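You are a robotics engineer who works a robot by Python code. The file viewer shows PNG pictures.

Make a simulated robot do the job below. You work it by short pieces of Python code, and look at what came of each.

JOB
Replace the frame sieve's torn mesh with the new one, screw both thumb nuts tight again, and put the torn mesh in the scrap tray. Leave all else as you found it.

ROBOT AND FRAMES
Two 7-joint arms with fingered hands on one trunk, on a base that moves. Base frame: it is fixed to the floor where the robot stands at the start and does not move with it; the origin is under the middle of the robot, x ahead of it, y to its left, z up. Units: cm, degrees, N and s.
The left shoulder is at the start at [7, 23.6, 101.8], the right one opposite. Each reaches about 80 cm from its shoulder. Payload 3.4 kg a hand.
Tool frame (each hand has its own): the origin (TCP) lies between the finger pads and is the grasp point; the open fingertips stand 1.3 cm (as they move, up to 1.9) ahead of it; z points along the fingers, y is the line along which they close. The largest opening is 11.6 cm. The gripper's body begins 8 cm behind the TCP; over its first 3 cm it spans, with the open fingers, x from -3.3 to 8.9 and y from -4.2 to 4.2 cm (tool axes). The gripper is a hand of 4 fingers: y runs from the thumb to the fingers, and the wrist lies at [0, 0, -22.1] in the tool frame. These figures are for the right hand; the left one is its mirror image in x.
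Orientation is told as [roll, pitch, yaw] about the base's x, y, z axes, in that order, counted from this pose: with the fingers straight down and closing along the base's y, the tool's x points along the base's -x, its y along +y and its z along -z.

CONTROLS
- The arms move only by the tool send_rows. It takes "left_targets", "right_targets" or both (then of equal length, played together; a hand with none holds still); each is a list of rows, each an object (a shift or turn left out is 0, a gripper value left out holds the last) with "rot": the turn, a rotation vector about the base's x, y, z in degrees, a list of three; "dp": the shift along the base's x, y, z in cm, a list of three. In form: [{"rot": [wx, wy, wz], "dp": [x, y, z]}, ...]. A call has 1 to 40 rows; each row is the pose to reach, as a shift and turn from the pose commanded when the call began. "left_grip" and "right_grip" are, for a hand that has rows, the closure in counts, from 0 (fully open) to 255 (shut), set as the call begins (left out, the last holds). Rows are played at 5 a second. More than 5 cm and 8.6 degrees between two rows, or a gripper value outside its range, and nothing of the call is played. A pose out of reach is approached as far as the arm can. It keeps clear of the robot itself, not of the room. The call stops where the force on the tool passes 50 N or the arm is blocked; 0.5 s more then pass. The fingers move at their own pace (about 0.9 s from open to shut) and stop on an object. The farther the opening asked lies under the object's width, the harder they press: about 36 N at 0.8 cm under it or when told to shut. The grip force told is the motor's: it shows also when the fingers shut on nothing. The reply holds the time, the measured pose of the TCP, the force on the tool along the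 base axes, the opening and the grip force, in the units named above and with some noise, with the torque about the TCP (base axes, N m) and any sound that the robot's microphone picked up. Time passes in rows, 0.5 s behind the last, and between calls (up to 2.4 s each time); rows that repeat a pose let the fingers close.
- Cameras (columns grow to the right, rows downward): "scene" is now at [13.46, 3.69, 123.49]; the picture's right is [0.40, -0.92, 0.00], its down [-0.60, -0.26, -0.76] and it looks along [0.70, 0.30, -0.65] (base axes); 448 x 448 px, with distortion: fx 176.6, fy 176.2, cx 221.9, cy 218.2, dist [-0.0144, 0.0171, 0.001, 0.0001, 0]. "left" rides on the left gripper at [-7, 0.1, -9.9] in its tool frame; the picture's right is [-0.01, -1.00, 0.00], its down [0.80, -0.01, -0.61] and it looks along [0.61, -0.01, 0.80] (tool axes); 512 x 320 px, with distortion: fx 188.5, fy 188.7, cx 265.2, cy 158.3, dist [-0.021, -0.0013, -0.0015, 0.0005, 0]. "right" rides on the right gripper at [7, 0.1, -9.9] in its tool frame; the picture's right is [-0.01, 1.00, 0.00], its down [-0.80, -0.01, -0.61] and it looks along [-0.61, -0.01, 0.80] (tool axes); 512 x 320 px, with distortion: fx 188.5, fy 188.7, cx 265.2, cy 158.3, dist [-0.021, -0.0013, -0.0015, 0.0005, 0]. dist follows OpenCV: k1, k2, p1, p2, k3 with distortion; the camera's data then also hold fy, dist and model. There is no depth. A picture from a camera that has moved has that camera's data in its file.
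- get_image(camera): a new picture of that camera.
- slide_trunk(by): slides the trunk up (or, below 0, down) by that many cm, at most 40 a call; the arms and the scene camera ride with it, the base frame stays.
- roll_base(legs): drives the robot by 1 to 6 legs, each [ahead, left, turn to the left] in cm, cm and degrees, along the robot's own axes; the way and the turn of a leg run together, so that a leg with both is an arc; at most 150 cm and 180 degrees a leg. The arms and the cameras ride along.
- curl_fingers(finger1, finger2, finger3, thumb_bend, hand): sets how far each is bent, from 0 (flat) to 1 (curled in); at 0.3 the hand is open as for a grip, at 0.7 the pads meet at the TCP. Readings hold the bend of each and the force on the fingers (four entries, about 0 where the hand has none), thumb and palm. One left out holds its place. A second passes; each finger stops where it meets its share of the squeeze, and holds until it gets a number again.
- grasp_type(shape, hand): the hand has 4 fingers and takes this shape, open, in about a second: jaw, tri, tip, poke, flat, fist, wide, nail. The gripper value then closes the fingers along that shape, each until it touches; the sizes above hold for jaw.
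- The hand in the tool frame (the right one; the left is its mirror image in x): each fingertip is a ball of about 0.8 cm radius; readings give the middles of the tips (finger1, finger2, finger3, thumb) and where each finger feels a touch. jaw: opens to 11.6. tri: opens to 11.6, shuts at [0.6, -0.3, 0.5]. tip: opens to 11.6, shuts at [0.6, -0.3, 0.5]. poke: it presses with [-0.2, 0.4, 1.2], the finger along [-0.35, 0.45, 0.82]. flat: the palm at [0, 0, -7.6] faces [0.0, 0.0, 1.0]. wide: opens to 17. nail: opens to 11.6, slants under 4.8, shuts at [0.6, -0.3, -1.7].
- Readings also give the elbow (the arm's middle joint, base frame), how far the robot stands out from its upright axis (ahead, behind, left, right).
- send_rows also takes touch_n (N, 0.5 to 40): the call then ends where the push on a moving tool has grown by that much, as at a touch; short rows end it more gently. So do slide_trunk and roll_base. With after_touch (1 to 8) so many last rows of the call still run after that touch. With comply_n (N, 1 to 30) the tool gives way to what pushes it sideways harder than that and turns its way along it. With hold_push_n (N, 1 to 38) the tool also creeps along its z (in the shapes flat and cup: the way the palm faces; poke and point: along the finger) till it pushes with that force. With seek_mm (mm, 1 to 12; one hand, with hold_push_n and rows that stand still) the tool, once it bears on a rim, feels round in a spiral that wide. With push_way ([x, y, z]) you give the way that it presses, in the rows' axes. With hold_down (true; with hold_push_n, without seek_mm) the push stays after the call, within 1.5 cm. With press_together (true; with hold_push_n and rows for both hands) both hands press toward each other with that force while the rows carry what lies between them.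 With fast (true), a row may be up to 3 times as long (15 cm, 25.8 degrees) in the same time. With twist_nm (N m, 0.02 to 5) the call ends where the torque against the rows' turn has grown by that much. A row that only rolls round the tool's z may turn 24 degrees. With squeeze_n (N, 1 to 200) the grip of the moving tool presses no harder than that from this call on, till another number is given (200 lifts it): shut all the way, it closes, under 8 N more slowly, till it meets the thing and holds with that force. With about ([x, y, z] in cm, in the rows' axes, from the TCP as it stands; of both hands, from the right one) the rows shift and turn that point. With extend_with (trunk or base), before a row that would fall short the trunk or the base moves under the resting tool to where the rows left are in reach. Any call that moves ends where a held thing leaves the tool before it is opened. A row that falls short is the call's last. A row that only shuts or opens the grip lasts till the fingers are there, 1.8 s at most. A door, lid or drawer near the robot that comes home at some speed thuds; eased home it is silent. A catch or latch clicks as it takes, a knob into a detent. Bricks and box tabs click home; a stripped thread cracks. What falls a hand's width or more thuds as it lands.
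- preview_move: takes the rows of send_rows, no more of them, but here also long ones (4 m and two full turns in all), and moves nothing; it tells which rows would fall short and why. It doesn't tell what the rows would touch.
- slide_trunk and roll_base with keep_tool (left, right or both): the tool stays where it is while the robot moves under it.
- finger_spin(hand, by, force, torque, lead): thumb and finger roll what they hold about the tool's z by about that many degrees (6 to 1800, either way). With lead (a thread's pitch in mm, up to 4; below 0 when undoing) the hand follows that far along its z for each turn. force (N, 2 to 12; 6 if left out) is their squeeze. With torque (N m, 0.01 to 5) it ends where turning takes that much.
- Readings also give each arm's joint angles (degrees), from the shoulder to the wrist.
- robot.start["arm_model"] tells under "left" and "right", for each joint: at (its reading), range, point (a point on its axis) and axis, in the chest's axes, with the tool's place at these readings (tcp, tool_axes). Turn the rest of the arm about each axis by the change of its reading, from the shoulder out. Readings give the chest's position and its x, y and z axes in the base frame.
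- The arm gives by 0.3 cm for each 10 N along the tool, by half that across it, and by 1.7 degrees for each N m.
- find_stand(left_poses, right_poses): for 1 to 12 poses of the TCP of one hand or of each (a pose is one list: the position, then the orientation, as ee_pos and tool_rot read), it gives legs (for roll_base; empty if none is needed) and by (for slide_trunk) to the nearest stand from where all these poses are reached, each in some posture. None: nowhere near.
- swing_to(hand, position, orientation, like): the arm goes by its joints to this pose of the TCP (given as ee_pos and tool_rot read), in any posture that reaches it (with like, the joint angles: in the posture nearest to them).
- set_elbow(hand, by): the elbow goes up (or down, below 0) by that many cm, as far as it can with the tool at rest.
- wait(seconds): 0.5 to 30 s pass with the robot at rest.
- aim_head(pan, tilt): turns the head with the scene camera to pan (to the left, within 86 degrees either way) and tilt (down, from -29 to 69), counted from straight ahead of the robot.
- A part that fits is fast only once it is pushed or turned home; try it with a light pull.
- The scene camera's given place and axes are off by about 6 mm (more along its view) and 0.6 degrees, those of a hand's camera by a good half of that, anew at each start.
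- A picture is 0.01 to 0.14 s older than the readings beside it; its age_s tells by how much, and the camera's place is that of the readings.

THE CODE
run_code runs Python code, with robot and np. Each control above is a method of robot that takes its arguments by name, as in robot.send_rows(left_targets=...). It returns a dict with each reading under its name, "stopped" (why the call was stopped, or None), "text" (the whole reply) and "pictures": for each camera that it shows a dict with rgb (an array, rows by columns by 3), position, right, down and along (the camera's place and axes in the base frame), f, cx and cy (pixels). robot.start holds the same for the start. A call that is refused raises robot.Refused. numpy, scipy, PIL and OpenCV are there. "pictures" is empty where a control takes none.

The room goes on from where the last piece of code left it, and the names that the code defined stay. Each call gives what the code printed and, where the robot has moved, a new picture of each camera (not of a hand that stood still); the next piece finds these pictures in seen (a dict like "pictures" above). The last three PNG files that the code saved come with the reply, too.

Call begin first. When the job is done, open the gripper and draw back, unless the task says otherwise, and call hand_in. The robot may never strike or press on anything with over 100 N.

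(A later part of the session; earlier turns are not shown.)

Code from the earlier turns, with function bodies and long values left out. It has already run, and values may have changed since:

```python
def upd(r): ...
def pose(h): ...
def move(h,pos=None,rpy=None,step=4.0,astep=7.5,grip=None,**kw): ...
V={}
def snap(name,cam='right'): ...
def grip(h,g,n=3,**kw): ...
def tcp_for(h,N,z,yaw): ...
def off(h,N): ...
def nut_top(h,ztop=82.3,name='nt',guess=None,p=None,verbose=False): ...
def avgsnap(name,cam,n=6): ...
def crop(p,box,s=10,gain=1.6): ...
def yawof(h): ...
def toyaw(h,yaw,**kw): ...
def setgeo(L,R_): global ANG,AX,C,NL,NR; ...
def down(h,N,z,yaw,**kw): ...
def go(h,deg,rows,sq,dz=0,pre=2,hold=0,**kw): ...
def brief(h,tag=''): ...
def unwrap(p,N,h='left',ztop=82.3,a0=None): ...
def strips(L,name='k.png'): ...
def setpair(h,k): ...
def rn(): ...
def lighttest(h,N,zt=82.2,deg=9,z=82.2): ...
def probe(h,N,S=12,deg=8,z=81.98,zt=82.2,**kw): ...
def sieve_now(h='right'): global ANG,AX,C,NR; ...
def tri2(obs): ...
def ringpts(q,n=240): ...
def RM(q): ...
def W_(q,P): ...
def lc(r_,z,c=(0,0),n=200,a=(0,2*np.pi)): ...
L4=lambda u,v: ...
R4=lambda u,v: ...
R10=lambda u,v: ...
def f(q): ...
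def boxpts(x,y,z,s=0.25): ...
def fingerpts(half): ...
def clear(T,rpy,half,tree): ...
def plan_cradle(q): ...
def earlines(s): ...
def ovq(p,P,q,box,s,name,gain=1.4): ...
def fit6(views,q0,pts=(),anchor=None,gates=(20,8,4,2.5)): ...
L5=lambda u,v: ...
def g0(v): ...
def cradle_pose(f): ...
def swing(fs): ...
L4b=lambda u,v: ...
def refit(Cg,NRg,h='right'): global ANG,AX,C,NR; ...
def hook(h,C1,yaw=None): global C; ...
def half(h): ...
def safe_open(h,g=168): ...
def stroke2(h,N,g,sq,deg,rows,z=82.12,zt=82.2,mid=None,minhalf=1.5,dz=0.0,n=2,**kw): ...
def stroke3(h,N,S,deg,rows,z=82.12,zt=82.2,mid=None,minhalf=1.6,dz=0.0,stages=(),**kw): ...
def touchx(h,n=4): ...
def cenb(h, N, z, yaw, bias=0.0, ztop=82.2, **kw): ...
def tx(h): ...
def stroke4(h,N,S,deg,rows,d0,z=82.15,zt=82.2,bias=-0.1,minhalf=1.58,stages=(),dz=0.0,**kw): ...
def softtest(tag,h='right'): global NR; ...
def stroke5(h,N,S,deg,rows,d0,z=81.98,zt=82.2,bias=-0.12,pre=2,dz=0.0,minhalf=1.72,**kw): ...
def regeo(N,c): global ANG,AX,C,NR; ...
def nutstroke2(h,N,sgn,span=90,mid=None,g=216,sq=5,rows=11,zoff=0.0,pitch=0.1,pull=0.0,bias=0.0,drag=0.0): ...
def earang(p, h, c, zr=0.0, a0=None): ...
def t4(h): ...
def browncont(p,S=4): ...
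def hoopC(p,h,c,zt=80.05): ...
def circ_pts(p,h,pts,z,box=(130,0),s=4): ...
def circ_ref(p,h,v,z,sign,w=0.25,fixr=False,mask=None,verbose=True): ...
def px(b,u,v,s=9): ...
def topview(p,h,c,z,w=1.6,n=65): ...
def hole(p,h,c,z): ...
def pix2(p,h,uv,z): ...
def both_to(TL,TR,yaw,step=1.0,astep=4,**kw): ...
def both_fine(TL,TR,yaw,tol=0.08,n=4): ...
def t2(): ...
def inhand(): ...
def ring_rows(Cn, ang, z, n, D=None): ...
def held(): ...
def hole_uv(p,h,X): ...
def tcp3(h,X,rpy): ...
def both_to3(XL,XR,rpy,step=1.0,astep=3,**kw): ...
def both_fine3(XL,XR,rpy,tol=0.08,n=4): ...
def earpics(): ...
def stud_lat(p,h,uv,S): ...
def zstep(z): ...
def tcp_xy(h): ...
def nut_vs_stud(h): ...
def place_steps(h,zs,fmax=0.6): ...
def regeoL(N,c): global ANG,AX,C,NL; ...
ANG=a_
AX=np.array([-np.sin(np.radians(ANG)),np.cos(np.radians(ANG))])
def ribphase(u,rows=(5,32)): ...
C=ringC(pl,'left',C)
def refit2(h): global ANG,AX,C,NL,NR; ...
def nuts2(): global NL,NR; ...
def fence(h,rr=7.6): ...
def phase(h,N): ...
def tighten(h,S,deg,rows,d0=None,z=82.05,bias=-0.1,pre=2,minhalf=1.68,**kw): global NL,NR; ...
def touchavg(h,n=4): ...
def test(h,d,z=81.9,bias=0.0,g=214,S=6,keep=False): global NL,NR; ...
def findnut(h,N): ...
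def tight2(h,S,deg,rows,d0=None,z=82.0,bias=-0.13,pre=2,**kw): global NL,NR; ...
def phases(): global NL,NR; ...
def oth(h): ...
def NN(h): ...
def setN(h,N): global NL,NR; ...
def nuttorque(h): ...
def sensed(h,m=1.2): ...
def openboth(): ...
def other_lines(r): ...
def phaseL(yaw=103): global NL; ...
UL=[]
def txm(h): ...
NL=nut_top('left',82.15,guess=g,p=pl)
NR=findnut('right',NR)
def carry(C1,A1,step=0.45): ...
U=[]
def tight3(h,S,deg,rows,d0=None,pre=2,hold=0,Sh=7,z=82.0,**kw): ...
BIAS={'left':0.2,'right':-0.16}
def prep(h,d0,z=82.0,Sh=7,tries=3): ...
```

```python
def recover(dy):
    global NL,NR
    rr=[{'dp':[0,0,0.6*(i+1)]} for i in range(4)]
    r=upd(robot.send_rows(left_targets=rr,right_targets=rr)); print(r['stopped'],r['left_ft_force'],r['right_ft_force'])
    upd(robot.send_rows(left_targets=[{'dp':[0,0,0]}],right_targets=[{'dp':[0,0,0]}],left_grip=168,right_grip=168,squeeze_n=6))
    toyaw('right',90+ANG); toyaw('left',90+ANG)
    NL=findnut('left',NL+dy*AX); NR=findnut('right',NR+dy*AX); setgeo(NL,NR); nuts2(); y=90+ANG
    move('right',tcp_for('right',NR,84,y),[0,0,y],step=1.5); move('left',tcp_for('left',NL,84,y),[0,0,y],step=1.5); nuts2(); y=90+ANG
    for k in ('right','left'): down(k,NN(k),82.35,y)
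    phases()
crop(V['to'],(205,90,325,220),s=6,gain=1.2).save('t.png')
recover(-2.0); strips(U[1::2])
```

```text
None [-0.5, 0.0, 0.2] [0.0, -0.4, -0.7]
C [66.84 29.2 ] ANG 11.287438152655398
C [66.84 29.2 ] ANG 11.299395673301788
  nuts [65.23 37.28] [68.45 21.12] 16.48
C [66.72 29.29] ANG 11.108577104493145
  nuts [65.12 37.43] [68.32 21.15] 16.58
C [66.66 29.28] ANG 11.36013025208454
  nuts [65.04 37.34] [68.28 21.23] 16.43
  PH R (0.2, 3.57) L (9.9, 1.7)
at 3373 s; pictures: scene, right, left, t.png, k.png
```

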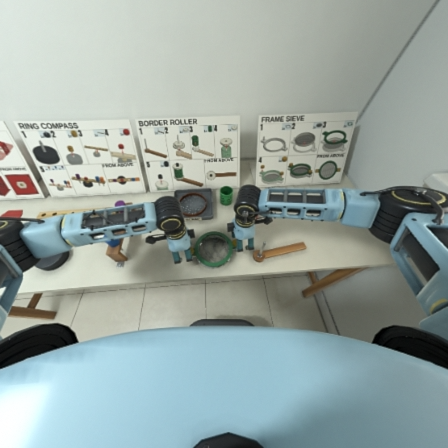

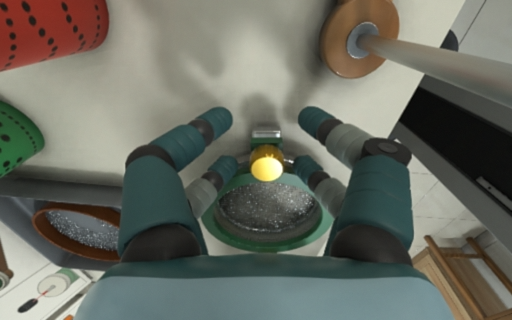

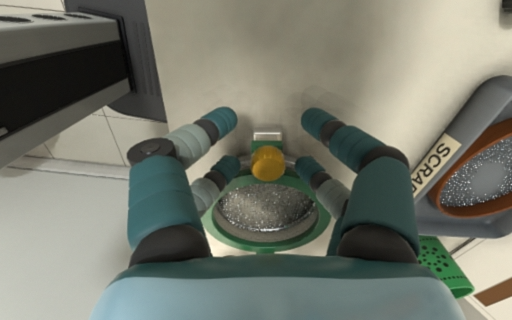

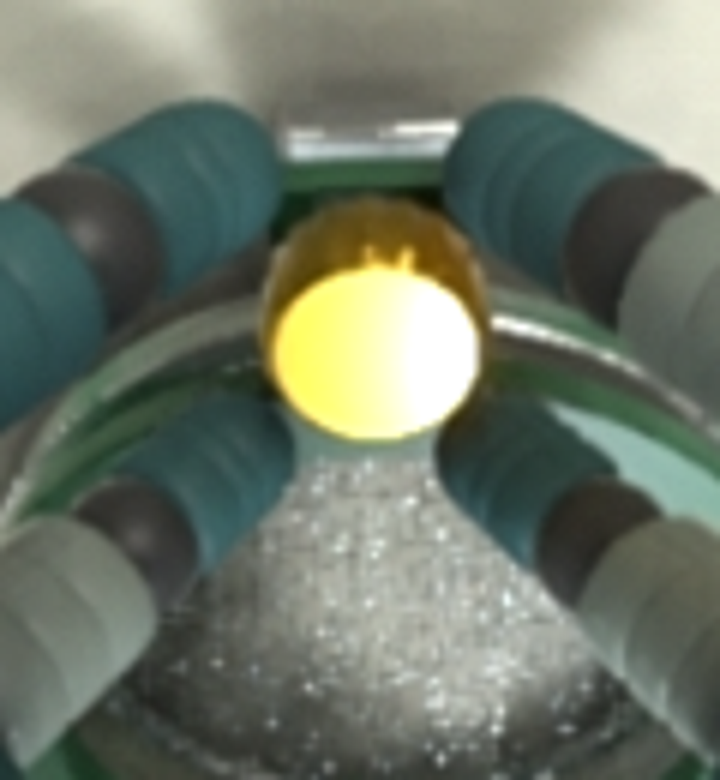

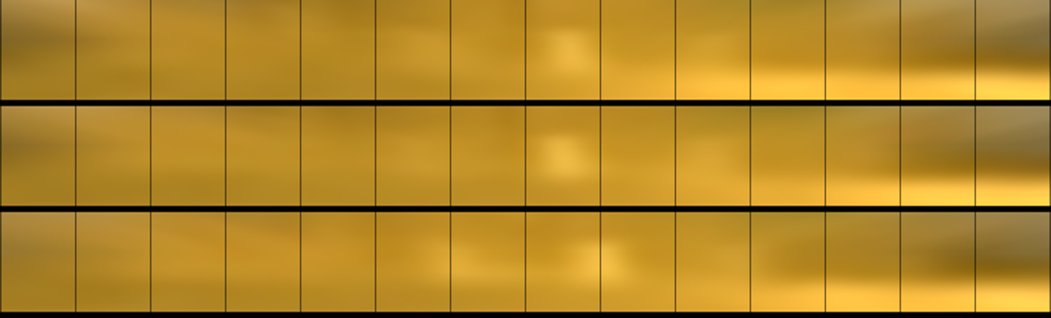

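```python
BIAS={'left':0.12,'right':-0.14}
if prep('left',0): carry((66.6,31.8),9)
U=[]; phases()
def phase_now(h,n=3):
    p=avgsnap('k',h,n); a0=(90+ANG if h=='left' else ANG-90); d=yawof(h)-90-ANG
    u=unwrap(p,NN(h),h,82.15,a0=a0+d)[20:70]; ph=ribphase(u); UL.append(u); n_=nut_top(h,82.15,guess=NN(h),p=p)
    return round((ph[0]+d)%20,1),ph[1],None if n_ is None else off(h,n_).round(2)
UL=[]; h='right'
if prep(h,16):
    y0=yawof(h); print(0,phase_now(h))
    for k in range(4):
        r=go(h,-8,1,14,pre=(1 if k==0 else 0)); print(round(yawof(h)-y0,1),'T',nuttorque(h),'ff',r[h+'_finger forces'][1:3],'half %.2f'%half(h),phase_now(h),other_lines(r))
        if not sensed(h,3) or abs(txm(h))>0.2: print('stop',tx(h)); break
    else:
        for k in range(3):
            r=go(h,8,1,14,pre=0); T=nuttorque(h); print(round(yawof(h)-y0,1),'T',T,'ff',r[h+'_finger forces'][1:3],'half %.2f'%half(h),phase_now(h),other_lines(r))
            if T[0]<0.06 or not sensed(h,3): break
    openboth(); print('open',phase_now(h))
    for k in ('left','right'): setN(k,findnut(k,NN(k)))
    setgeo(NL,NR); phases()
strips([u*0.8 for u in UL])
```

```text
turner w 1.71 motor 0.1 ff [0.0, 0.0, 2.2, 1.3] half 1.91 tz [0.62 0.63] other 1.67 Ft [-0.1  0.7 -1.2] Tz -0.04 z 82.03 yaw 101.0 
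 holder w 1.98 motor 6.7 ff [0.0, 0.1, 5.5, 5.5] half 1.81 tz [0.43 0.37] other 1.01 Ft [ 0.7 -0.1  0.5] Tz 0.0 z 81.93 yaw 101.2 
      [[-0.16, -0.63, 0.06], [0.03, 0.55, 0.24]] [[-0.04, -0.62, -0.02], [0.0, 0.51, 0.05]]
L w 1.77 motor 0.1 ff [0.0, 0.1, 8.5, 8.3] half 1.77 tz [0.43 0.5 ] other 1.68 Ft [1.2 0.2 0.4] Tz 0.03 z 81.97 yaw 99.0 
R w 1.94 motor 6.9 ff [0.0, 0.1, 5.6, 5.5] half 1.81 tz [0.43 0.37] other 1.01 Ft [0.5 1.  1.6] Tz 0.02 z 81.86 yaw 98.9 
[[-0.13, -0.53, 0.09], [0.0, 0.45, 0.03]] [[-0.04, -0.57, 0.05], [0.1, 0.58, 0.05]]
C [66.7  31.83] ANG 8.117723390199853
C [66.7  31.82] ANG 8.108057858047198
  nuts [65.54 39.92] [67.85 23.72] 16.36
C [66.63 31.86] ANG 8.316699250546925
  nuts [65.44 40.03] [67.83 23.69] 16.51
  PH R (19.5, 4.06) L (9.5, 1.06)
 turner w 1.86 motor 0.1 ff [0.0, 0.0, 4.0, 4.5] half 1.89 tz [0.4  0.49] other 0.99 Ft [-0.4 -0.5 -0.4] Tz -0.05 z 81.93 yaw 114.6 
 holder w 1.87 motor 6.9 ff [0.0, 0.0, 5.7, 6.2] half 1.84 tz [0.37 0.34] other 0.92 Ft [-0.8 -0.3  0.4] Tz 0.06 z 81.94 yaw 98.3 
      [[0.03, -0.71, 0.03], [-0.1, 0.67, 0.1]] [[-0.12, -0.55, 0.02], [0.01, 0.58, 0.06]]
0 (np.float64(2.4), 0.91, None)
-7.9 T (np.float64(0.089), np.float64(0.072)) ff [12.5, 11.8] half 1.75 (np.float64(19.5), 1.81, None) []
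-15.6 T (np.float64(0.154), np.float64(0.057)) ff [13.5, 12.5] half 1.75 (np.float64(19.7), 3.26, array([-0.03,  0.08])) []
-23.6 T (np.float64(0.185), np.float64(-0.097)) ff [15.6, 12.2] half 1.82 (np.float64(19.8), 4.03, array([-0.25,  0.23])) []
-31.8 T (np.float64(0.143), np.float64(-0.022)) ff [14.3, 12.4] half 1.74 (np.float64(0.4), 4.84, array([-0.37,  0.01])) []
-24.4 T (np.float64(0.001), np.float64(0.071)) ff [12.0, 13.3] half 1.74 (np.float64(0.8), 4.24, array([-0.52,  0.14])) []
open (np.float64(1.9), 5.04, array([-0.36, -0.02]))
C [66.62 32.13] ANG 8.58602094482852
C [66.7  32.13] ANG 8.489244008343594
  nuts [65.5  40.16] [67.9 24.1] 16.24
  PH R (0.5, 4.11) L (10.2, 1.17)
at 3418 s; pictures: scene, right, left, k.png
```

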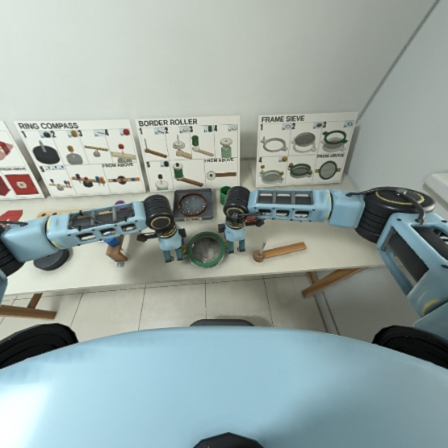

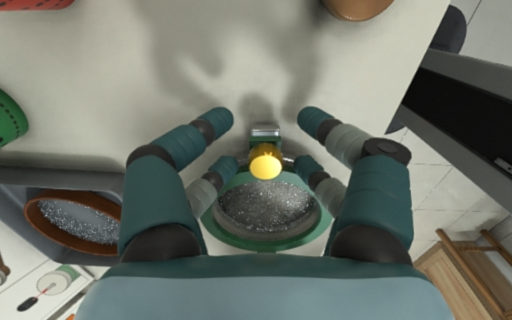

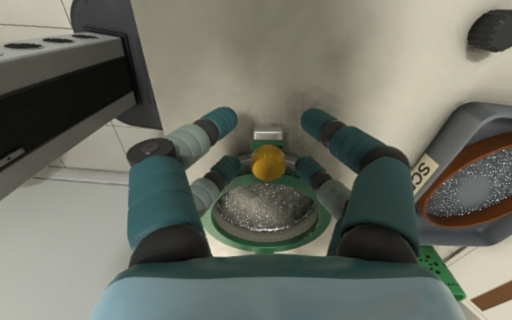

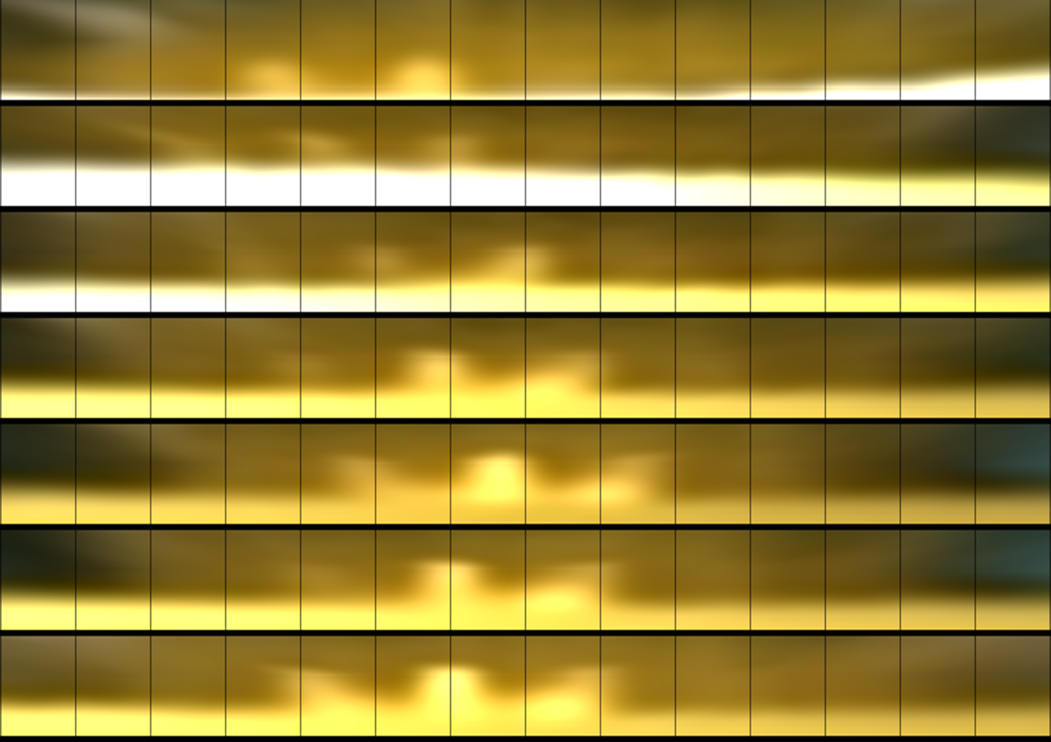

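```python
tight3('left',21,17,3,d0=9,twist_nm=0.5,Sh=8,pre=1)
strips(U[1::2])
```

```text
turner w 2.07 motor 6.3 ff [0.1, 0.1, 4.3, 4.3] half 1.84 tz [0.33 0.48] other 1.09 Ft [-0.3  0.   1.3] Tz -0.01 z 81.98 yaw 107.6 
 holder w 1.92 motor 8.1 ff [0.0, 0.1, 6.9, 6.3] half 1.85 tz [0.37 0.46] other 0.82 Ft [0.4 0.6 0.7] Tz 0.02 z 81.86 yaw 98.6 
      [[-0.04, -0.58, 0.06], [-0.16, 0.74, 0.01]] [[-0.04, -0.57, 0.08], [0.11, 0.61, 0.01]]
 turned w 0.68 motor 21.1 ff [0.0, 0.0, 19.5, 21.3] half 1.72 tz [0.37 0.46] other 0.44 Ft [ 1.  -3.1  1. ] Tz 0.24 z 82.10 yaw 90.8 
 holder w 1.91 motor 8.2 ff [0.0, 0.1, 7.3, 6.3] half 1.85 tz [0.37 0.46] other 0.82 Ft [0.3 1.5 1.3] Tz 0.03 z 81.86 yaw 98.7 
      [[-0.08, -0.52, 0.02], [-0.06, 0.53, -0.08]] [[-0.07, -0.57, 0.04], [0.12, 0.6, -0.01]] by -16.8 TORQUE (np.float64(0.181), np.float64(0.21)) []
C [66.72 32.03] ANG 7.845915302260395
C [66.72 32.04] ANG 7.859966401568449
  nuts [65.6  40.14] [67.84 23.93] 16.37
C [66.65 32.15] ANG 8.26059232694803
  nuts [65.47 40.3 ] [67.83 23.99] 16.47
  PH R (19.2, 3.97) L (3.3, 1.21)
at 3433 s; pictures: scene, k.png
```

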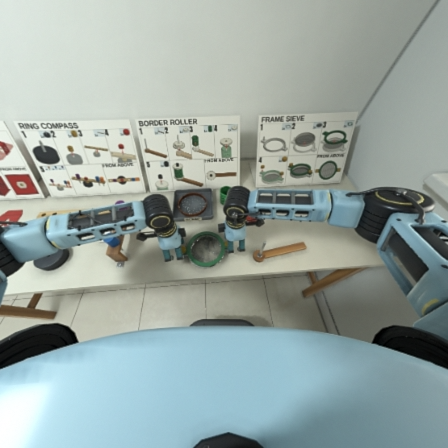

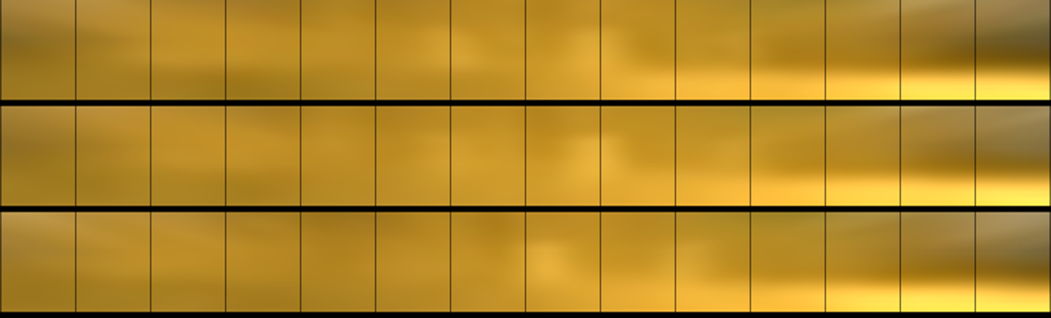

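```python
tight3('left',24,20,3,d0=11,twist_nm=0.5,Sh=8,pre=1)
tight3('left',27,20,3,d0=11,twist_nm=0.5,Sh=8,pre=1)
strips(U[1::2])
```

```text
turner w 1.76 motor 0.1 ff [0.1, 0.0, 1.9, 1.6] half 1.94 tz [0.58 0.47] other 1.47 Ft [-0.   0.4 -1.5] Tz -0.01 z 81.99 yaw 108.8 
 holder w 1.98 motor 8.6 ff [0.0, 0.1, 6.0, 6.3] half 1.87 tz [0.41 0.41] other 0.98 Ft [ 0.4 -1.3  1.3] Tz 0.03 z 81.90 yaw 98.3 
      [[0.01, -0.64, 0.05], [-0.15, 0.6, 0.1]] [[0.05, -0.68, 0.0], [0.01, 0.56, -0.1]]
 turned w 0.71 motor 23.8 ff [0.0, 0.1, 21.5, 23.2] half 1.73 tz [0.34 0.43] other 0.48 Ft [ 0.1 -1.3  1.7] Tz 0.28 z 81.91 yaw 89.6 
 holder w 1.97 motor 7.8 ff [0.0, 0.0, 7.3, 5.9] half 1.83 tz [0.41 0.37] other 0.90 Ft [-0.3  1.6  0.8] Tz 0.04 z 81.90 yaw 98.3 
      [[-0.16, -0.52, 0.03], [0.05, 0.46, -0.03]] [[0.1, -0.54, 0.0], [-0.02, 0.5, 0.08]] by -19.2 TORQUE (np.float64(0.255), np.float64(0.222)) []
C [66.71 32.03] ANG 6.991667197221693
C [66.71 32.03] ANG 6.9874659969890525
  nuts [65.72 40.07] [67.7  23.99] 16.21
C [66.64 32.18] ANG 7.243238360640237
  nuts [65.61 40.24] [67.66 24.12] 16.25
  PH R (0.1, 3.85) L (19.5, 1.15)
 turner w 1.99 motor 6.6 ff [0.0, 0.0, 5.0, 4.9] half 1.90 tz [0.46 0.34] other 1.27 Ft [ 0.1 -0.2 -0.2] Tz -0.03 z 82.09 yaw 108.3 
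 holder w 1.85 motor 0.1 ff [0.0, 0.0, 6.8, 6.8] half 1.77 tz [0.41 0.39] other 0.90 Ft [0.6 0.6 0. ] Tz 0.01 z 81.96 yaw 97.4 
      [[0.04, -0.58, -0.09], [0.02, 0.6, 0.01]] [[-0.01, -0.43, 0.03], [0.17, 0.48, 0.05]]
 turned w 0.66 motor 0.0 ff [0.0, 0.0, 0.0, 0.0] half 0.82 tz [0.43 0.33] other 0.86 Ft [-0.  -0.6 -1. ] Tz 0.02 z 82.17 yaw 88.0 
 holder w 1.57 motor 0.1 ff [0.0, 0.0, 0.5, 0.6] half 1.23 tz [0.33 0.3 ] other 1.61 Ft [-0.1  0.6 -3.2] Tz -0.01 z 82.02 yaw 97.2 
      None [[0.04, 0.15, 0.85], [0.04, -0.16, 0.9]] by -20.3 TORQUE (np.float64(0.009), np.float64(0.109)) []
Traceback (most recent call last):
  File "code330", line 2, in <module>
    tight3('left',27,20,3,d0=11,twist_nm=0.5,Sh=8,pre=1)
    ~~~~~~^^^^^^^^^^^^^^^^^^^^^^^^^^^^^^^^^^^^^^^^^^^^^^
  File "code325", line 6, in tight3
    openboth()
    ~~~~~~~~^^
  File "code315", line 15, in openboth
    if half(h)<1.15: raise RuntimeError('tips off the nut '+h)
                     ^^^^^^^^^^^^^^^^^^^^^^^^^^^^^^^^^^^^^^^^^
RuntimeError: tips off the nut left
at 3462 s; pictures: scene, right, left
```

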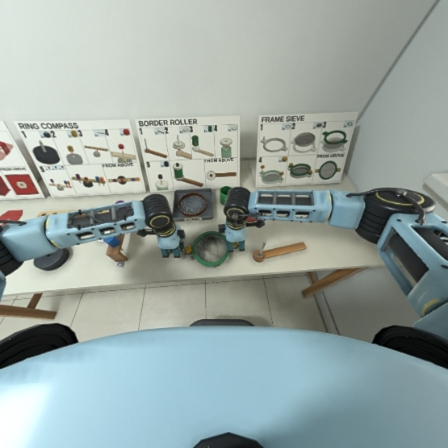

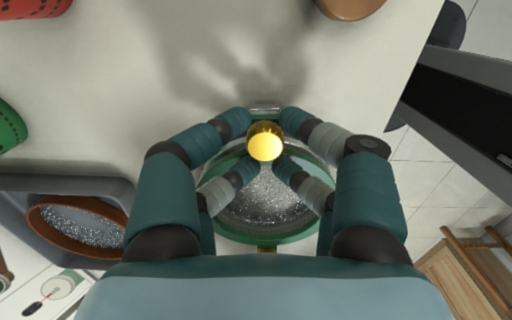

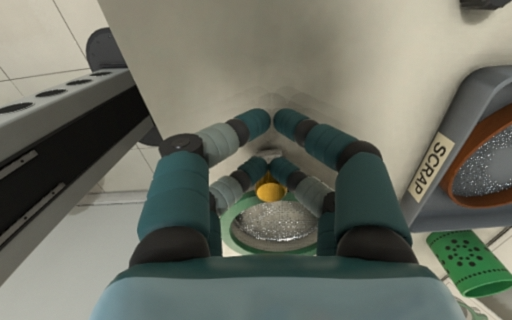

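```python
recover(-2.1); strips(U[1::2])
```

```text
None [0.3, 0.5, -0.7] [-1.0, -0.1, -0.4]
C [66.96 30.13] ANG 7.624752898437269
C [66.96 30.13] ANG 7.620553203505425
  nuts [65.84 38.47] [68.07 21.79] 16.82
C [66.83 30.04] ANG 7.559368996783741
  nuts [65.74 38.21] [67.91 21.87] 16.49
C [66.86 30.09] ANG 7.561554412058054
  nuts [65.79 38.2 ] [67.94 21.99] 16.35
  PH R (2.8, 4.19) L (18.8, 1.52)
at 3474 s; pictures: scene, right, left, k.png
```

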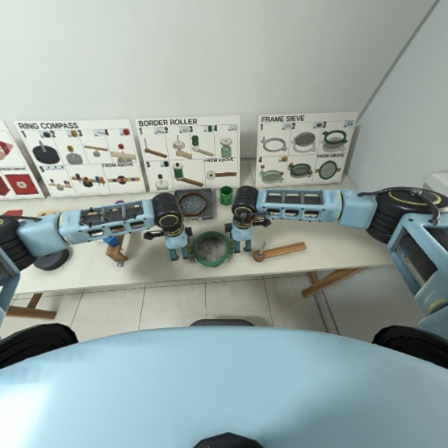

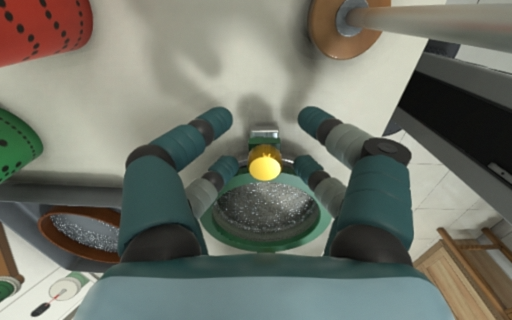

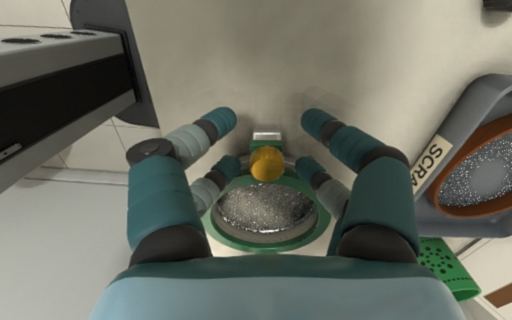

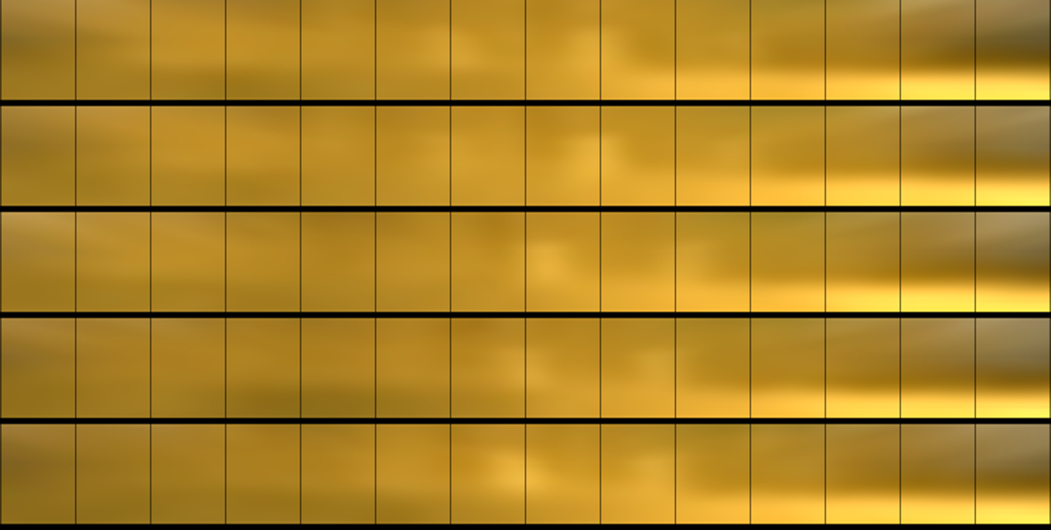

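```python
BIAS={'left':0.08,'right':-0.14}
if prep('left',0): carry((66.7,31.7),8)
U=[]; phases()
tight3('right',23,19,3,d0=10,twist_nm=0.5,Sh=9,pre=2,z=81.96)
strips([u*0.8 for u in U[0::2]])
```

```text
turner w 2.03 motor 6.1 ff [0.0, 0.0, 5.1, 4.7] half 1.84 tz [0.37 0.37] other 1.19 Ft [-0.2  0.7  0.5] Tz -0.04 z 81.98 yaw 97.5 
 holder w 1.93 motor 7.1 ff [0.1, 0.0, 6.0, 5.6] half 1.92 tz [0.51 0.4 ] other 1.07 Ft [-0.5 -0.1  0.5] Tz 0.0 z 82.00 yaw 97.5 
      [[-0.01, -0.51, 0.06], [-0.05, 0.5, 0.04]] [[-0.09, -0.61, -0.02], [0.17, 0.56, 0.02]]
L w 2.03 motor 6.0 ff [0.0, 0.1, 4.7, 5.0] half 1.85 tz [0.38 0.37] other 1.19 Ft [ 2.6 -1.   0.1] Tz 0.0 z 81.85 yaw 97.9 
R w 1.94 motor 7.1 ff [0.0, 0.0, 6.4, 6.2] half 1.85 tz [0.51 0.4 ] other 1.07 Ft [-0.5  0.4 -1.3] Tz 0.04 z 81.90 yaw 98.1 
[[0.02, -0.63, 0.03], [-0.07, 0.5, 0.08]] [[-0.02, -0.55, -0.11], [0.03, 0.58, -0.01]]
C [66.78 31.69] ANG 8.763436436154976
C [66.79 31.69] ANG 8.754163131885567
  nuts [65.54 39.75] [68.03 23.62] 16.32
C [66.78 31.61] ANG 8.532480571165344
  nuts [65.57 39.68] [67.99 23.53] 16.33
  PH R (2.6, 3.9) L (18.9, 1.2)
 turner w 1.79 motor 0.0 ff [0.0, 0.0, 1.2, 2.1] half 1.97 tz [0.48 0.58] other 1.45 Ft [-0.1 -0.3 -0.7] Tz 0.02 z 81.97 yaw 108.7 
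 holder w 1.94 motor 8.6 ff [0.1, 0.1, 7.8, 7.9] half 1.84 tz [0.41 0.38] other 0.79 Ft [ 1.  -0.5  0.5] Tz -0.04 z 81.95 yaw 98.9 
      [[0.05, -0.66, 0.01], [-0.03, 0.59, 0.04]] [[-0.05, -0.63, 0.0], [-0.13, 0.63, 0.06]]
 turned w 0.63 motor 22.3 ff [0.0, 0.0, 20.0, 20.7] half 1.68 tz [0.34 0.4 ] other 0.51 Ft [-3.3  0.9  2.1] Tz 0.09 z 81.87 yaw 90.0 
 holder w 1.93 motor 8.5 ff [0.0, 0.0, 7.1, 7.9] half 1.84 tz [0.41 0.38] other 0.74 Ft [ 3.5 -0.1  0.9] Tz -0.03 z 81.99 yaw 98.8 
      [[0.19, -0.44, 0.0], [0.14, 0.54, 0.04]] [[-0.01, -0.63, 0.06], [-0.13, 0.54, 0.02]] by -18.7 TORQUE (np.float64(0.073), np.float64(0.056)) []
C [66.63 31.51] ANG 7.507581769826989
C [66.63 31.51] ANG 7.500657869712682
  nuts [65.56 39.67] [67.71 23.35] 16.45
C [66.6  31.53] ANG 6.839382793297919
  nuts [65.62 39.65] [67.57 23.41] 16.36
  PH R (3.3, 4.01) L (19.3, 1.22)
at 3503 s; pictures: scene, right, left, k.png
```

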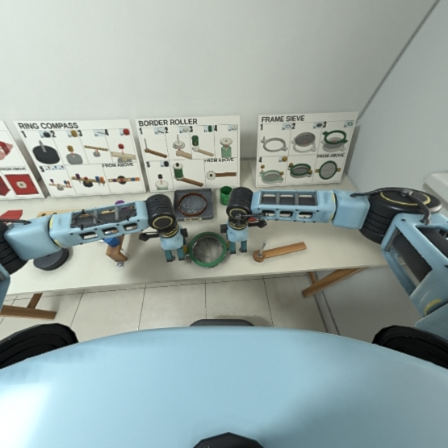

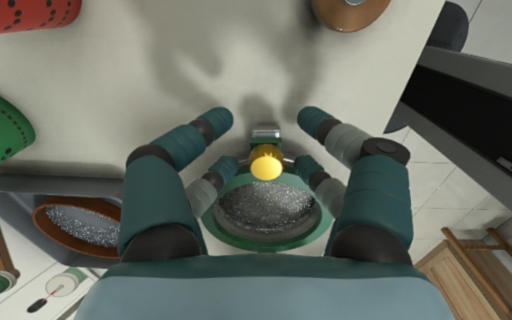

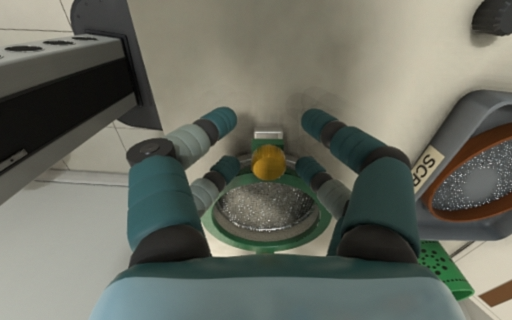

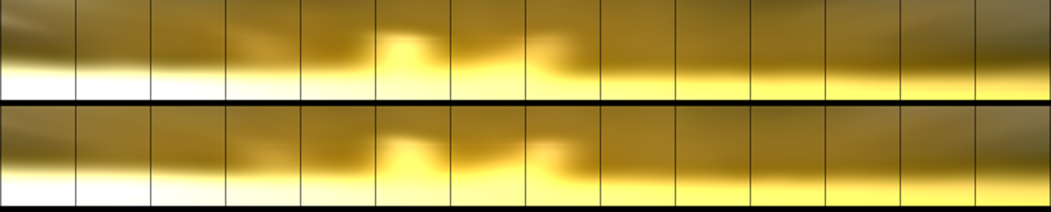

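```python
def stepwise(h,S,steps,d0,Tmax=0.4,z=81.96,Sh=9,back=True):
    global UL
    UL=[]
    if not prep(h,d0,z,Sh): print('NO STROKE'); return
    y0=yawof(h); print(0,phase_now(h))
    for k,s in enumerate(steps):
        r=go(h,-s,1,S,pre=(1 if k==0 else 0)); T=nuttorque(h)
        print(round(yawof(h)-y0,1),'T',T,'Tz',r[h+'_wrist_torque'][2],'ff',r[h+'_finger forces'][1:3],'half %.2f'%half(h),'tx %.2f'%txm(h),end=' ')
        stop=not sensed(h,3) or abs(txm(h))>0.17 or T[0]>Tmax
        if stop or k==len(steps)-1:
            p_=snap('t',h); openboth(); print('end',other_lines(r)); break
        print(phase_now(h,2),other_lines(r))
    for k in ('left','right'): setN(k,findnut(k,NN(k)))
    setgeo(NL,NR); phases()
BIAS={'left':0.08,'right':-0.18}
stepwise('right',18,(7,7,7),10)
strips([u*0.8 for u in UL])
```

```text
turner w 1.82 motor 0.2 ff [0.0, 0.0, 4.4, 5.1] half 1.84 tz [0.42 0.43] other 1.03 Ft [ 0.3 -0.9  0.2] Tz -0.03 z 82.02 yaw 106.5 
 holder w 1.93 motor 9.1 ff [0.0, 0.0, 7.4, 7.6] half 1.77 tz [0.4  0.46] other 0.76 Ft [ 0.5 -0.7 -0.9] Tz 0.0 z 81.87 yaw 97.0 
      [[-0.01, -0.58, -0.15], [0.05, 0.61, 0.04]] [[0.02, -0.42, -0.03], [-0.18, 0.53, -0.05]]
0 (np.float64(6.6), 2.64, array([-0.34,  0.06]))
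-6.6 T (np.float64(0.177), np.float64(0.169)) Tz 0.19 ff [17.9, 16.4] half 1.72 tx 0.08 (np.float64(3.3), 3.25, array([-0.32,  0.17])) []
-13.7 T (np.float64(0.044), np.float64(-0.01)) Tz 0.04 ff [16.7, 15.5] half 1.69 tx -0.03 (np.float64(3.5), 4.15, array([-0.46, -0.11])) []
-20.5 T (np.float64(0.138), np.float64(0.12)) Tz 0.13 ff [17.7, 15.9] half 1.69 tx -0.11 end []
C [66.55 31.82] ANG 7.152055662969688
C [66.69 31.72] ANG 6.9307719423352365
  nuts [65.69 39.88] [67.68 23.57] 16.43
  PH R (2.8, 4.05) L (18.3, 1.2)
at 3518 s; pictures: scene, left, k.png
```

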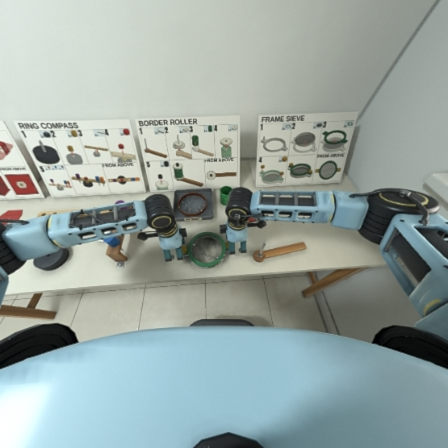

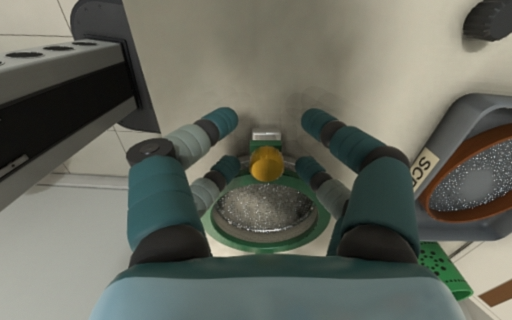

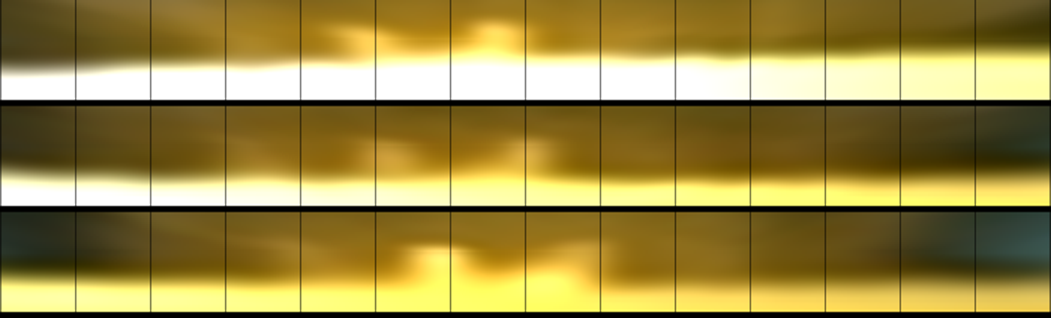

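```python
tight3('right',31,14,2,d0=7,twist_nm=0.5,Sh=9,pre=2,z=81.93)
strips([u*0.8 for u in U[0::2]])
```

```text
turner w 1.77 motor 0.1 ff [0.1, 0.1, 2.0, 1.8] half 1.92 tz [0.44 0.54] other 1.37 Ft [-0.3 -0.6 -0.9] Tz -0.03 z 81.79 yaw 104.3 
 holder w 1.84 motor 0.1 ff [0.0, 0.0, 8.3, 8.1] half 1.82 tz [0.47 0.46] other 0.78 Ft [ 0.6 -0.3  0.8] Tz -0.01 z 81.90 yaw 97.0 
      [[-0.03, -0.5, -0.02], [0.17, 0.66, -0.07]] [[-0.01, -0.55, -0.1], [-0.27, 0.65, -0.11]]
C [66.71 31.76] ANG 7.204548833909398
C [66.67 31.78] ANG 6.924919749944615
  nuts [65.69 39.86] [67.65 23.71] 16.26
 turner w 1.71 motor 0.1 ff [0.0, 0.1, 1.5, 1.6] half 1.92 tz [0.46 0.48] other 1.52 Ft [-0.7 -0.8 -1.2] Tz 0.0 z 81.80 yaw 103.8 
 holder w 1.75 motor 0.1 ff [0.1, 0.1, 4.5, 3.6] half 1.84 tz [0.51 0.36] other 0.99 Ft [-0.9  0.6 -1.2] Tz 0.03 z 81.80 yaw 96.9 
      [[0.05, -0.61, 0.08], [0.03, 0.63, -0.01]] [[-0.03, -0.66, 0.03], [-0.04, 0.58, 0.02]]
C [66.61 31.67] ANG 6.691205614381413
C [66.61 31.67] ANG 6.635288767272892
  nuts [65.66 39.81] [67.55 23.53] 16.39
 turner w 1.68 motor 0.1 ff [0.0, 0.0, 1.5, 1.7] half 1.95 tz [0.49 0.6 ] other 1.56 Ft [ 0.3 -0.4 -1.6] Tz -0.01 z 81.94 yaw 103.7 
 holder w 2.0 motor 9.0 ff [0.1, 0.0, 7.6, 7.0] half 1.88 tz [0.37 0.34] other 0.87 Ft [-0.2  0.1  0.1] Tz -0.03 z 81.80 yaw 96.9 
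      [[0.07, -0.64, 0.09], [0.09, 0.62, 0.0]] [[0.02, -0.66, 0.01], [-0.07, 0.68, 0.06]]
 turned w 0.26 motor 0.1 ff [0.1, 0.0, 0.0, 0.0] half 0.37 tz [-0.26  0.27] other 0.47 Ft [-0.  -0.3  1.1] Tz -0.01 z 81.77 yaw 89.6 
 holder w 1.68 motor 0.0 ff [0.0, 0.0, 0.0, 0.1] half 1.50 tz [0.35 0.39] other 1.59 Ft [-1.   0.4 -8.1] Tz 0.0 z 82.01 yaw 96.9 
      None None by -14.1 TORQUE (np.float64(-0.004), np.float64(-0.083)) []
Traceback (most recent call last):
  File "code334", line 1, in <module>
    tight3('right',31,14,2,d0=7,twist_nm=0.5,Sh=9,pre=2,z=81.93)
    ~~~~~~^^^^^^^^^^^^^^^^^^^^^^^^^^^^^^^^^^^^^^^^^^^^^^^^^^^^^^
  File "code325", line 6, in tight3
    openboth()
    ~~~~~~~~^^
  File "code315", line 15, in openboth
    if half(h)<1.15: raise RuntimeError('tips off the nut '+h)
                     ^^^^^^^^^^^^^^^^^^^^^^^^^^^^^^^^^^^^^^^^^
RuntimeError: tips off the nut right
at 3545 s; pictures: scene, right, left
```

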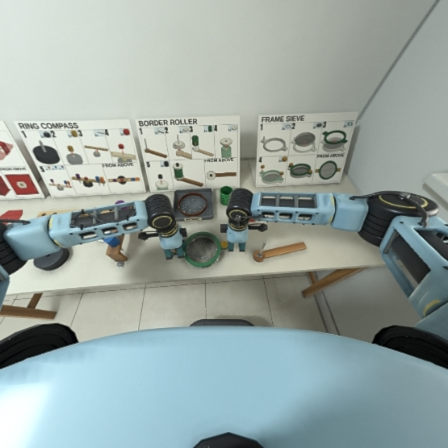

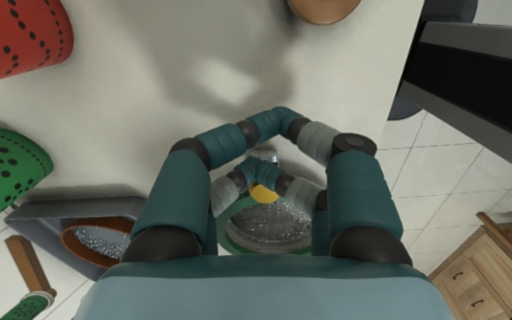

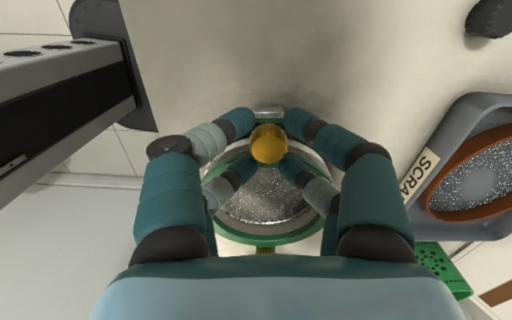

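```python
recover(2.1); strips([u*0.8 for u in U[0::2]],'k.png'); strips(U[1::2],'k2.png')
```

```text
None [0.2, -0.5, 0.0] [0.6, -0.2, -0.9]
C [66.62 33.64] ANG 7.066521153785837
C [66.62 33.64] ANG 7.067383664393752
  nuts [65.59 41.9 ] [67.64 25.38] 16.65
C [66.63 33.5 ] ANG 7.45349970883152
  nuts [65.54 41.8 ] [67.71 25.2 ] 16.74
C [66.58 33.51] ANG 6.683827172477617
  nuts [65.64 41.58] [67.53 25.44] 16.25
  PH R (1.1, 4.63) L (1.9, 0.6)
at 3554 s; pictures: scene, right, left, k.png, k2.png
```

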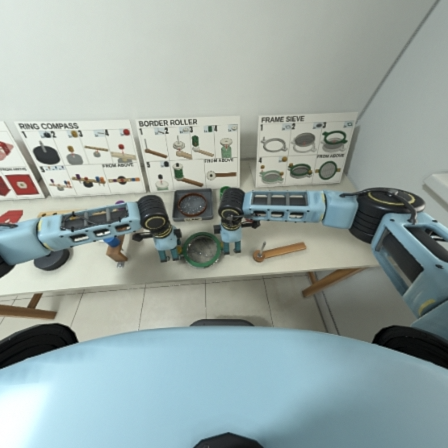

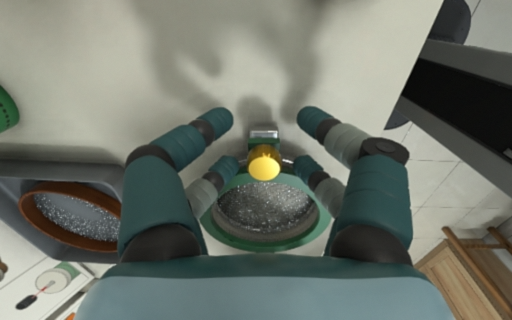

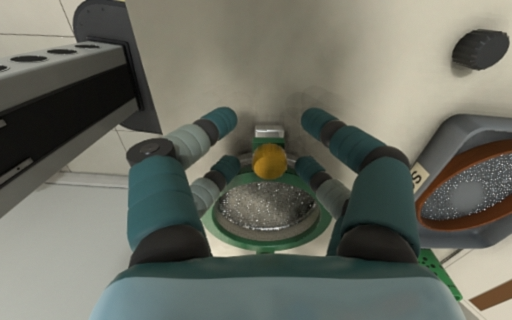

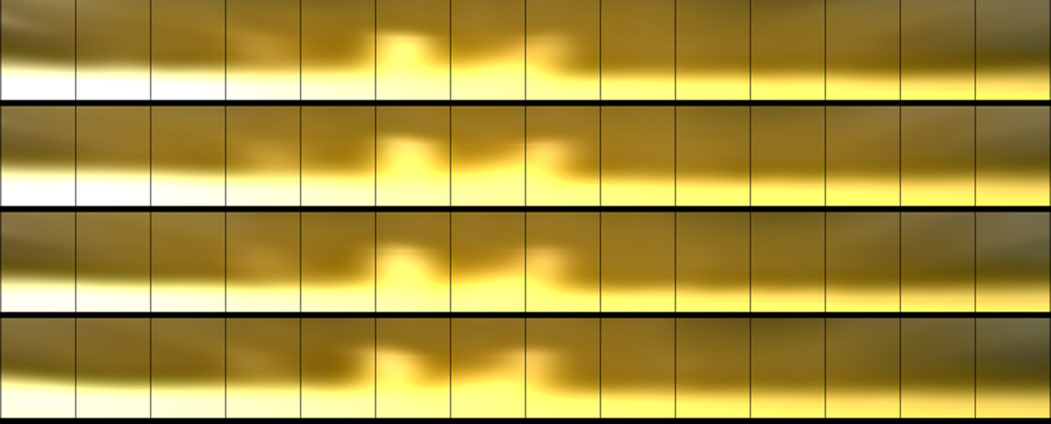

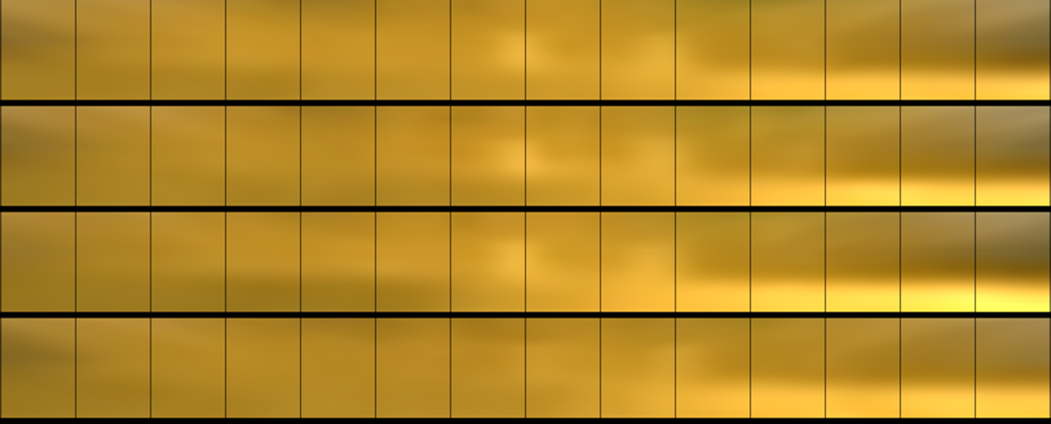

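```python
BIAS={'left':0.08,'right':-0.15}
def prep(h,d0,z=82.05,Sh=7,tries=5,zlo=None):
    o=oth(h); zlo=z-0.09 if zlo is None else zlo
    for k in range(tries):
        y=90+ANG; toyaw(o,y); toyaw(h,y+d0)
        setN(o,cenb(o,NN(o),82.0,y,BIAS[o],82.15,tolx=0.07,n=6)); setN(h,cenb(h,NN(h),z,y+d0,BIAS[h],82.15,tolx=0.06,n=7))
        grip(h,216,n=1,squeeze_n=6); brief(h,' turner')
        if sensed(h,0.8):
            grip(o,219,n=1,squeeze_n=Sh); brief(o,' holder')
            if sensed(o,0.8) and sensed(h,0.8):
                if not sensed(o,3) or not sensed(h,3): upd(robot.wait(seconds=0.5)); brief(h,' turner'); brief(o,' holder')
                print('     ',tx(h),tx(o),pose(h)[0][2])
                if sensed(h,1.5) and sensed(o,3) and abs(txm(h))<0.13 and abs(txm(o))<0.18 and zlo<pose(h)[0][2]<z+0.1 and 81.8<pose(o)[0][2]<82.15: return True
        openboth()
        for q in (h,o): setN(q,findnut(q,NN(q)))
        setgeo(NL,NR); nuts2()
    return False
if prep('left',0,z=82.0,zlo=81.8): carry((66.6,31.3),9)
U=[]; phases()
tight3('left',24,20,3,d0=11,twist_nm=0.5,Sh=9,pre=1,z=82.02)
strips(U[1::2])
```

```text
turner w 2.17 motor 6.7 ff [0.1, 0.0, 5.0, 4.7] half 1.86 tz [0.39 0.4 ] other 1.23 Ft [0.4 0.2 1.3] Tz -0.03 z 81.96 yaw 96.5 
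 holder w 1.87 motor 0.1 ff [0.0, 0.1, 5.5, 6.1] half 1.85 tz [0.42 0.42] other 0.96 Ft [-0.2 -0.3  0.6] Tz -0.03 z 82.02 yaw 96.5 
      [[-0.04, -0.6, 0.04], [-0.05, 0.62, -0.02]] [[0.03, -0.62, 0.06], [0.02, 0.49, 0.11]] 81.96
L w 2.11 motor 6.2 ff [0.1, 0.1, 4.9, 4.8] half 1.86 tz [0.39 0.4 ] other 1.23 Ft [-0.1 -0.5  0.4] Tz 0.0 z 81.95 yaw 98.7 
R w 1.71 motor 0.1 ff [0.1, 0.0, 5.9, 6.0] half 1.81 tz [0.58 0.42] other 1.65 Ft [-0.4 -0.6 -1.6] Tz 0.01 z 82.08 yaw 98.4 
[[-0.11, -0.67, 0.07], [-0.07, 0.61, 0.0]] [[-0.04, -0.53, -0.03], [-0.05, 0.56, 0.06]]
C [66.52 31.39] ANG 8.882750289299766
C [66.53 31.39] ANG 8.900064875173634
  nuts [65.24 39.58] [67.81 23.19] 16.59
C [66.64 31.29] ANG 9.091138229393675
  nuts [65.35 39.39] [67.94 23.2 ] 16.4
  PH R (0.2, 3.78) L (1.1, 1.29)
 turner w 1.85 motor 0.1 ff [0.1, 0.0, 1.9, 1.7] half 1.98 tz [0.48 0.46] other 1.53 Ft [-0.3 -0.3 -1.7] Tz 0.02 z 82.05 yaw 109.9 
 holder w 1.91 motor 8.5 ff [0.1, 0.1, 6.8, 7.3] half 1.83 tz [0.45 0.43] other 0.78 Ft [ 0.6 -0.6  1.5] Tz -0.02 z 81.97 yaw 99.1 
      [[-0.11, -0.6, 0.04], [-0.1, 0.61, -0.06]] [[0.05, -0.58, -0.03], [0.09, 0.45, 0.04]] 82.03
 turned w 0.49 motor 23.9 ff [0.0, 0.0, 21.8, 23.0] half 1.73 tz [0.5  0.51] other 0.46 Ft [-0.5 -1.1  0.1] Tz 0.25 z 81.88 yaw 90.6 
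 holder w 1.91 motor 8.9 ff [0.1, 0.0, 8.0, 6.7] half 1.83 tz [0.45 0.43] other 0.89 Ft [0.3 1.2 0.6] Tz 0.06 z 81.96 yaw 99.1 
      [[-0.11, -0.42, 0.01], [-0.02, 0.45, 0.01]] [[-0.06, -0.56, -0.05], [0.1, 0.67, -0.06]] by -19.3 TORQUE (np.float64(0.229), np.float64(0.133)) []
C [66.67 31.2 ] ANG 9.089310584073218
C [66.66 31.2 ] ANG 9.066631157063979
  nuts [65.36 39.33] [67.96 23.06] 16.48
C [66.53 31.3 ] ANG 7.799394671715364
  nuts [65.41 39.47] [67.65 23.13] 16.5
  PH R (1.2, 3.36) L (1.4, 1.29)
at 3581 s; pictures: scene, right, left, k.png
```

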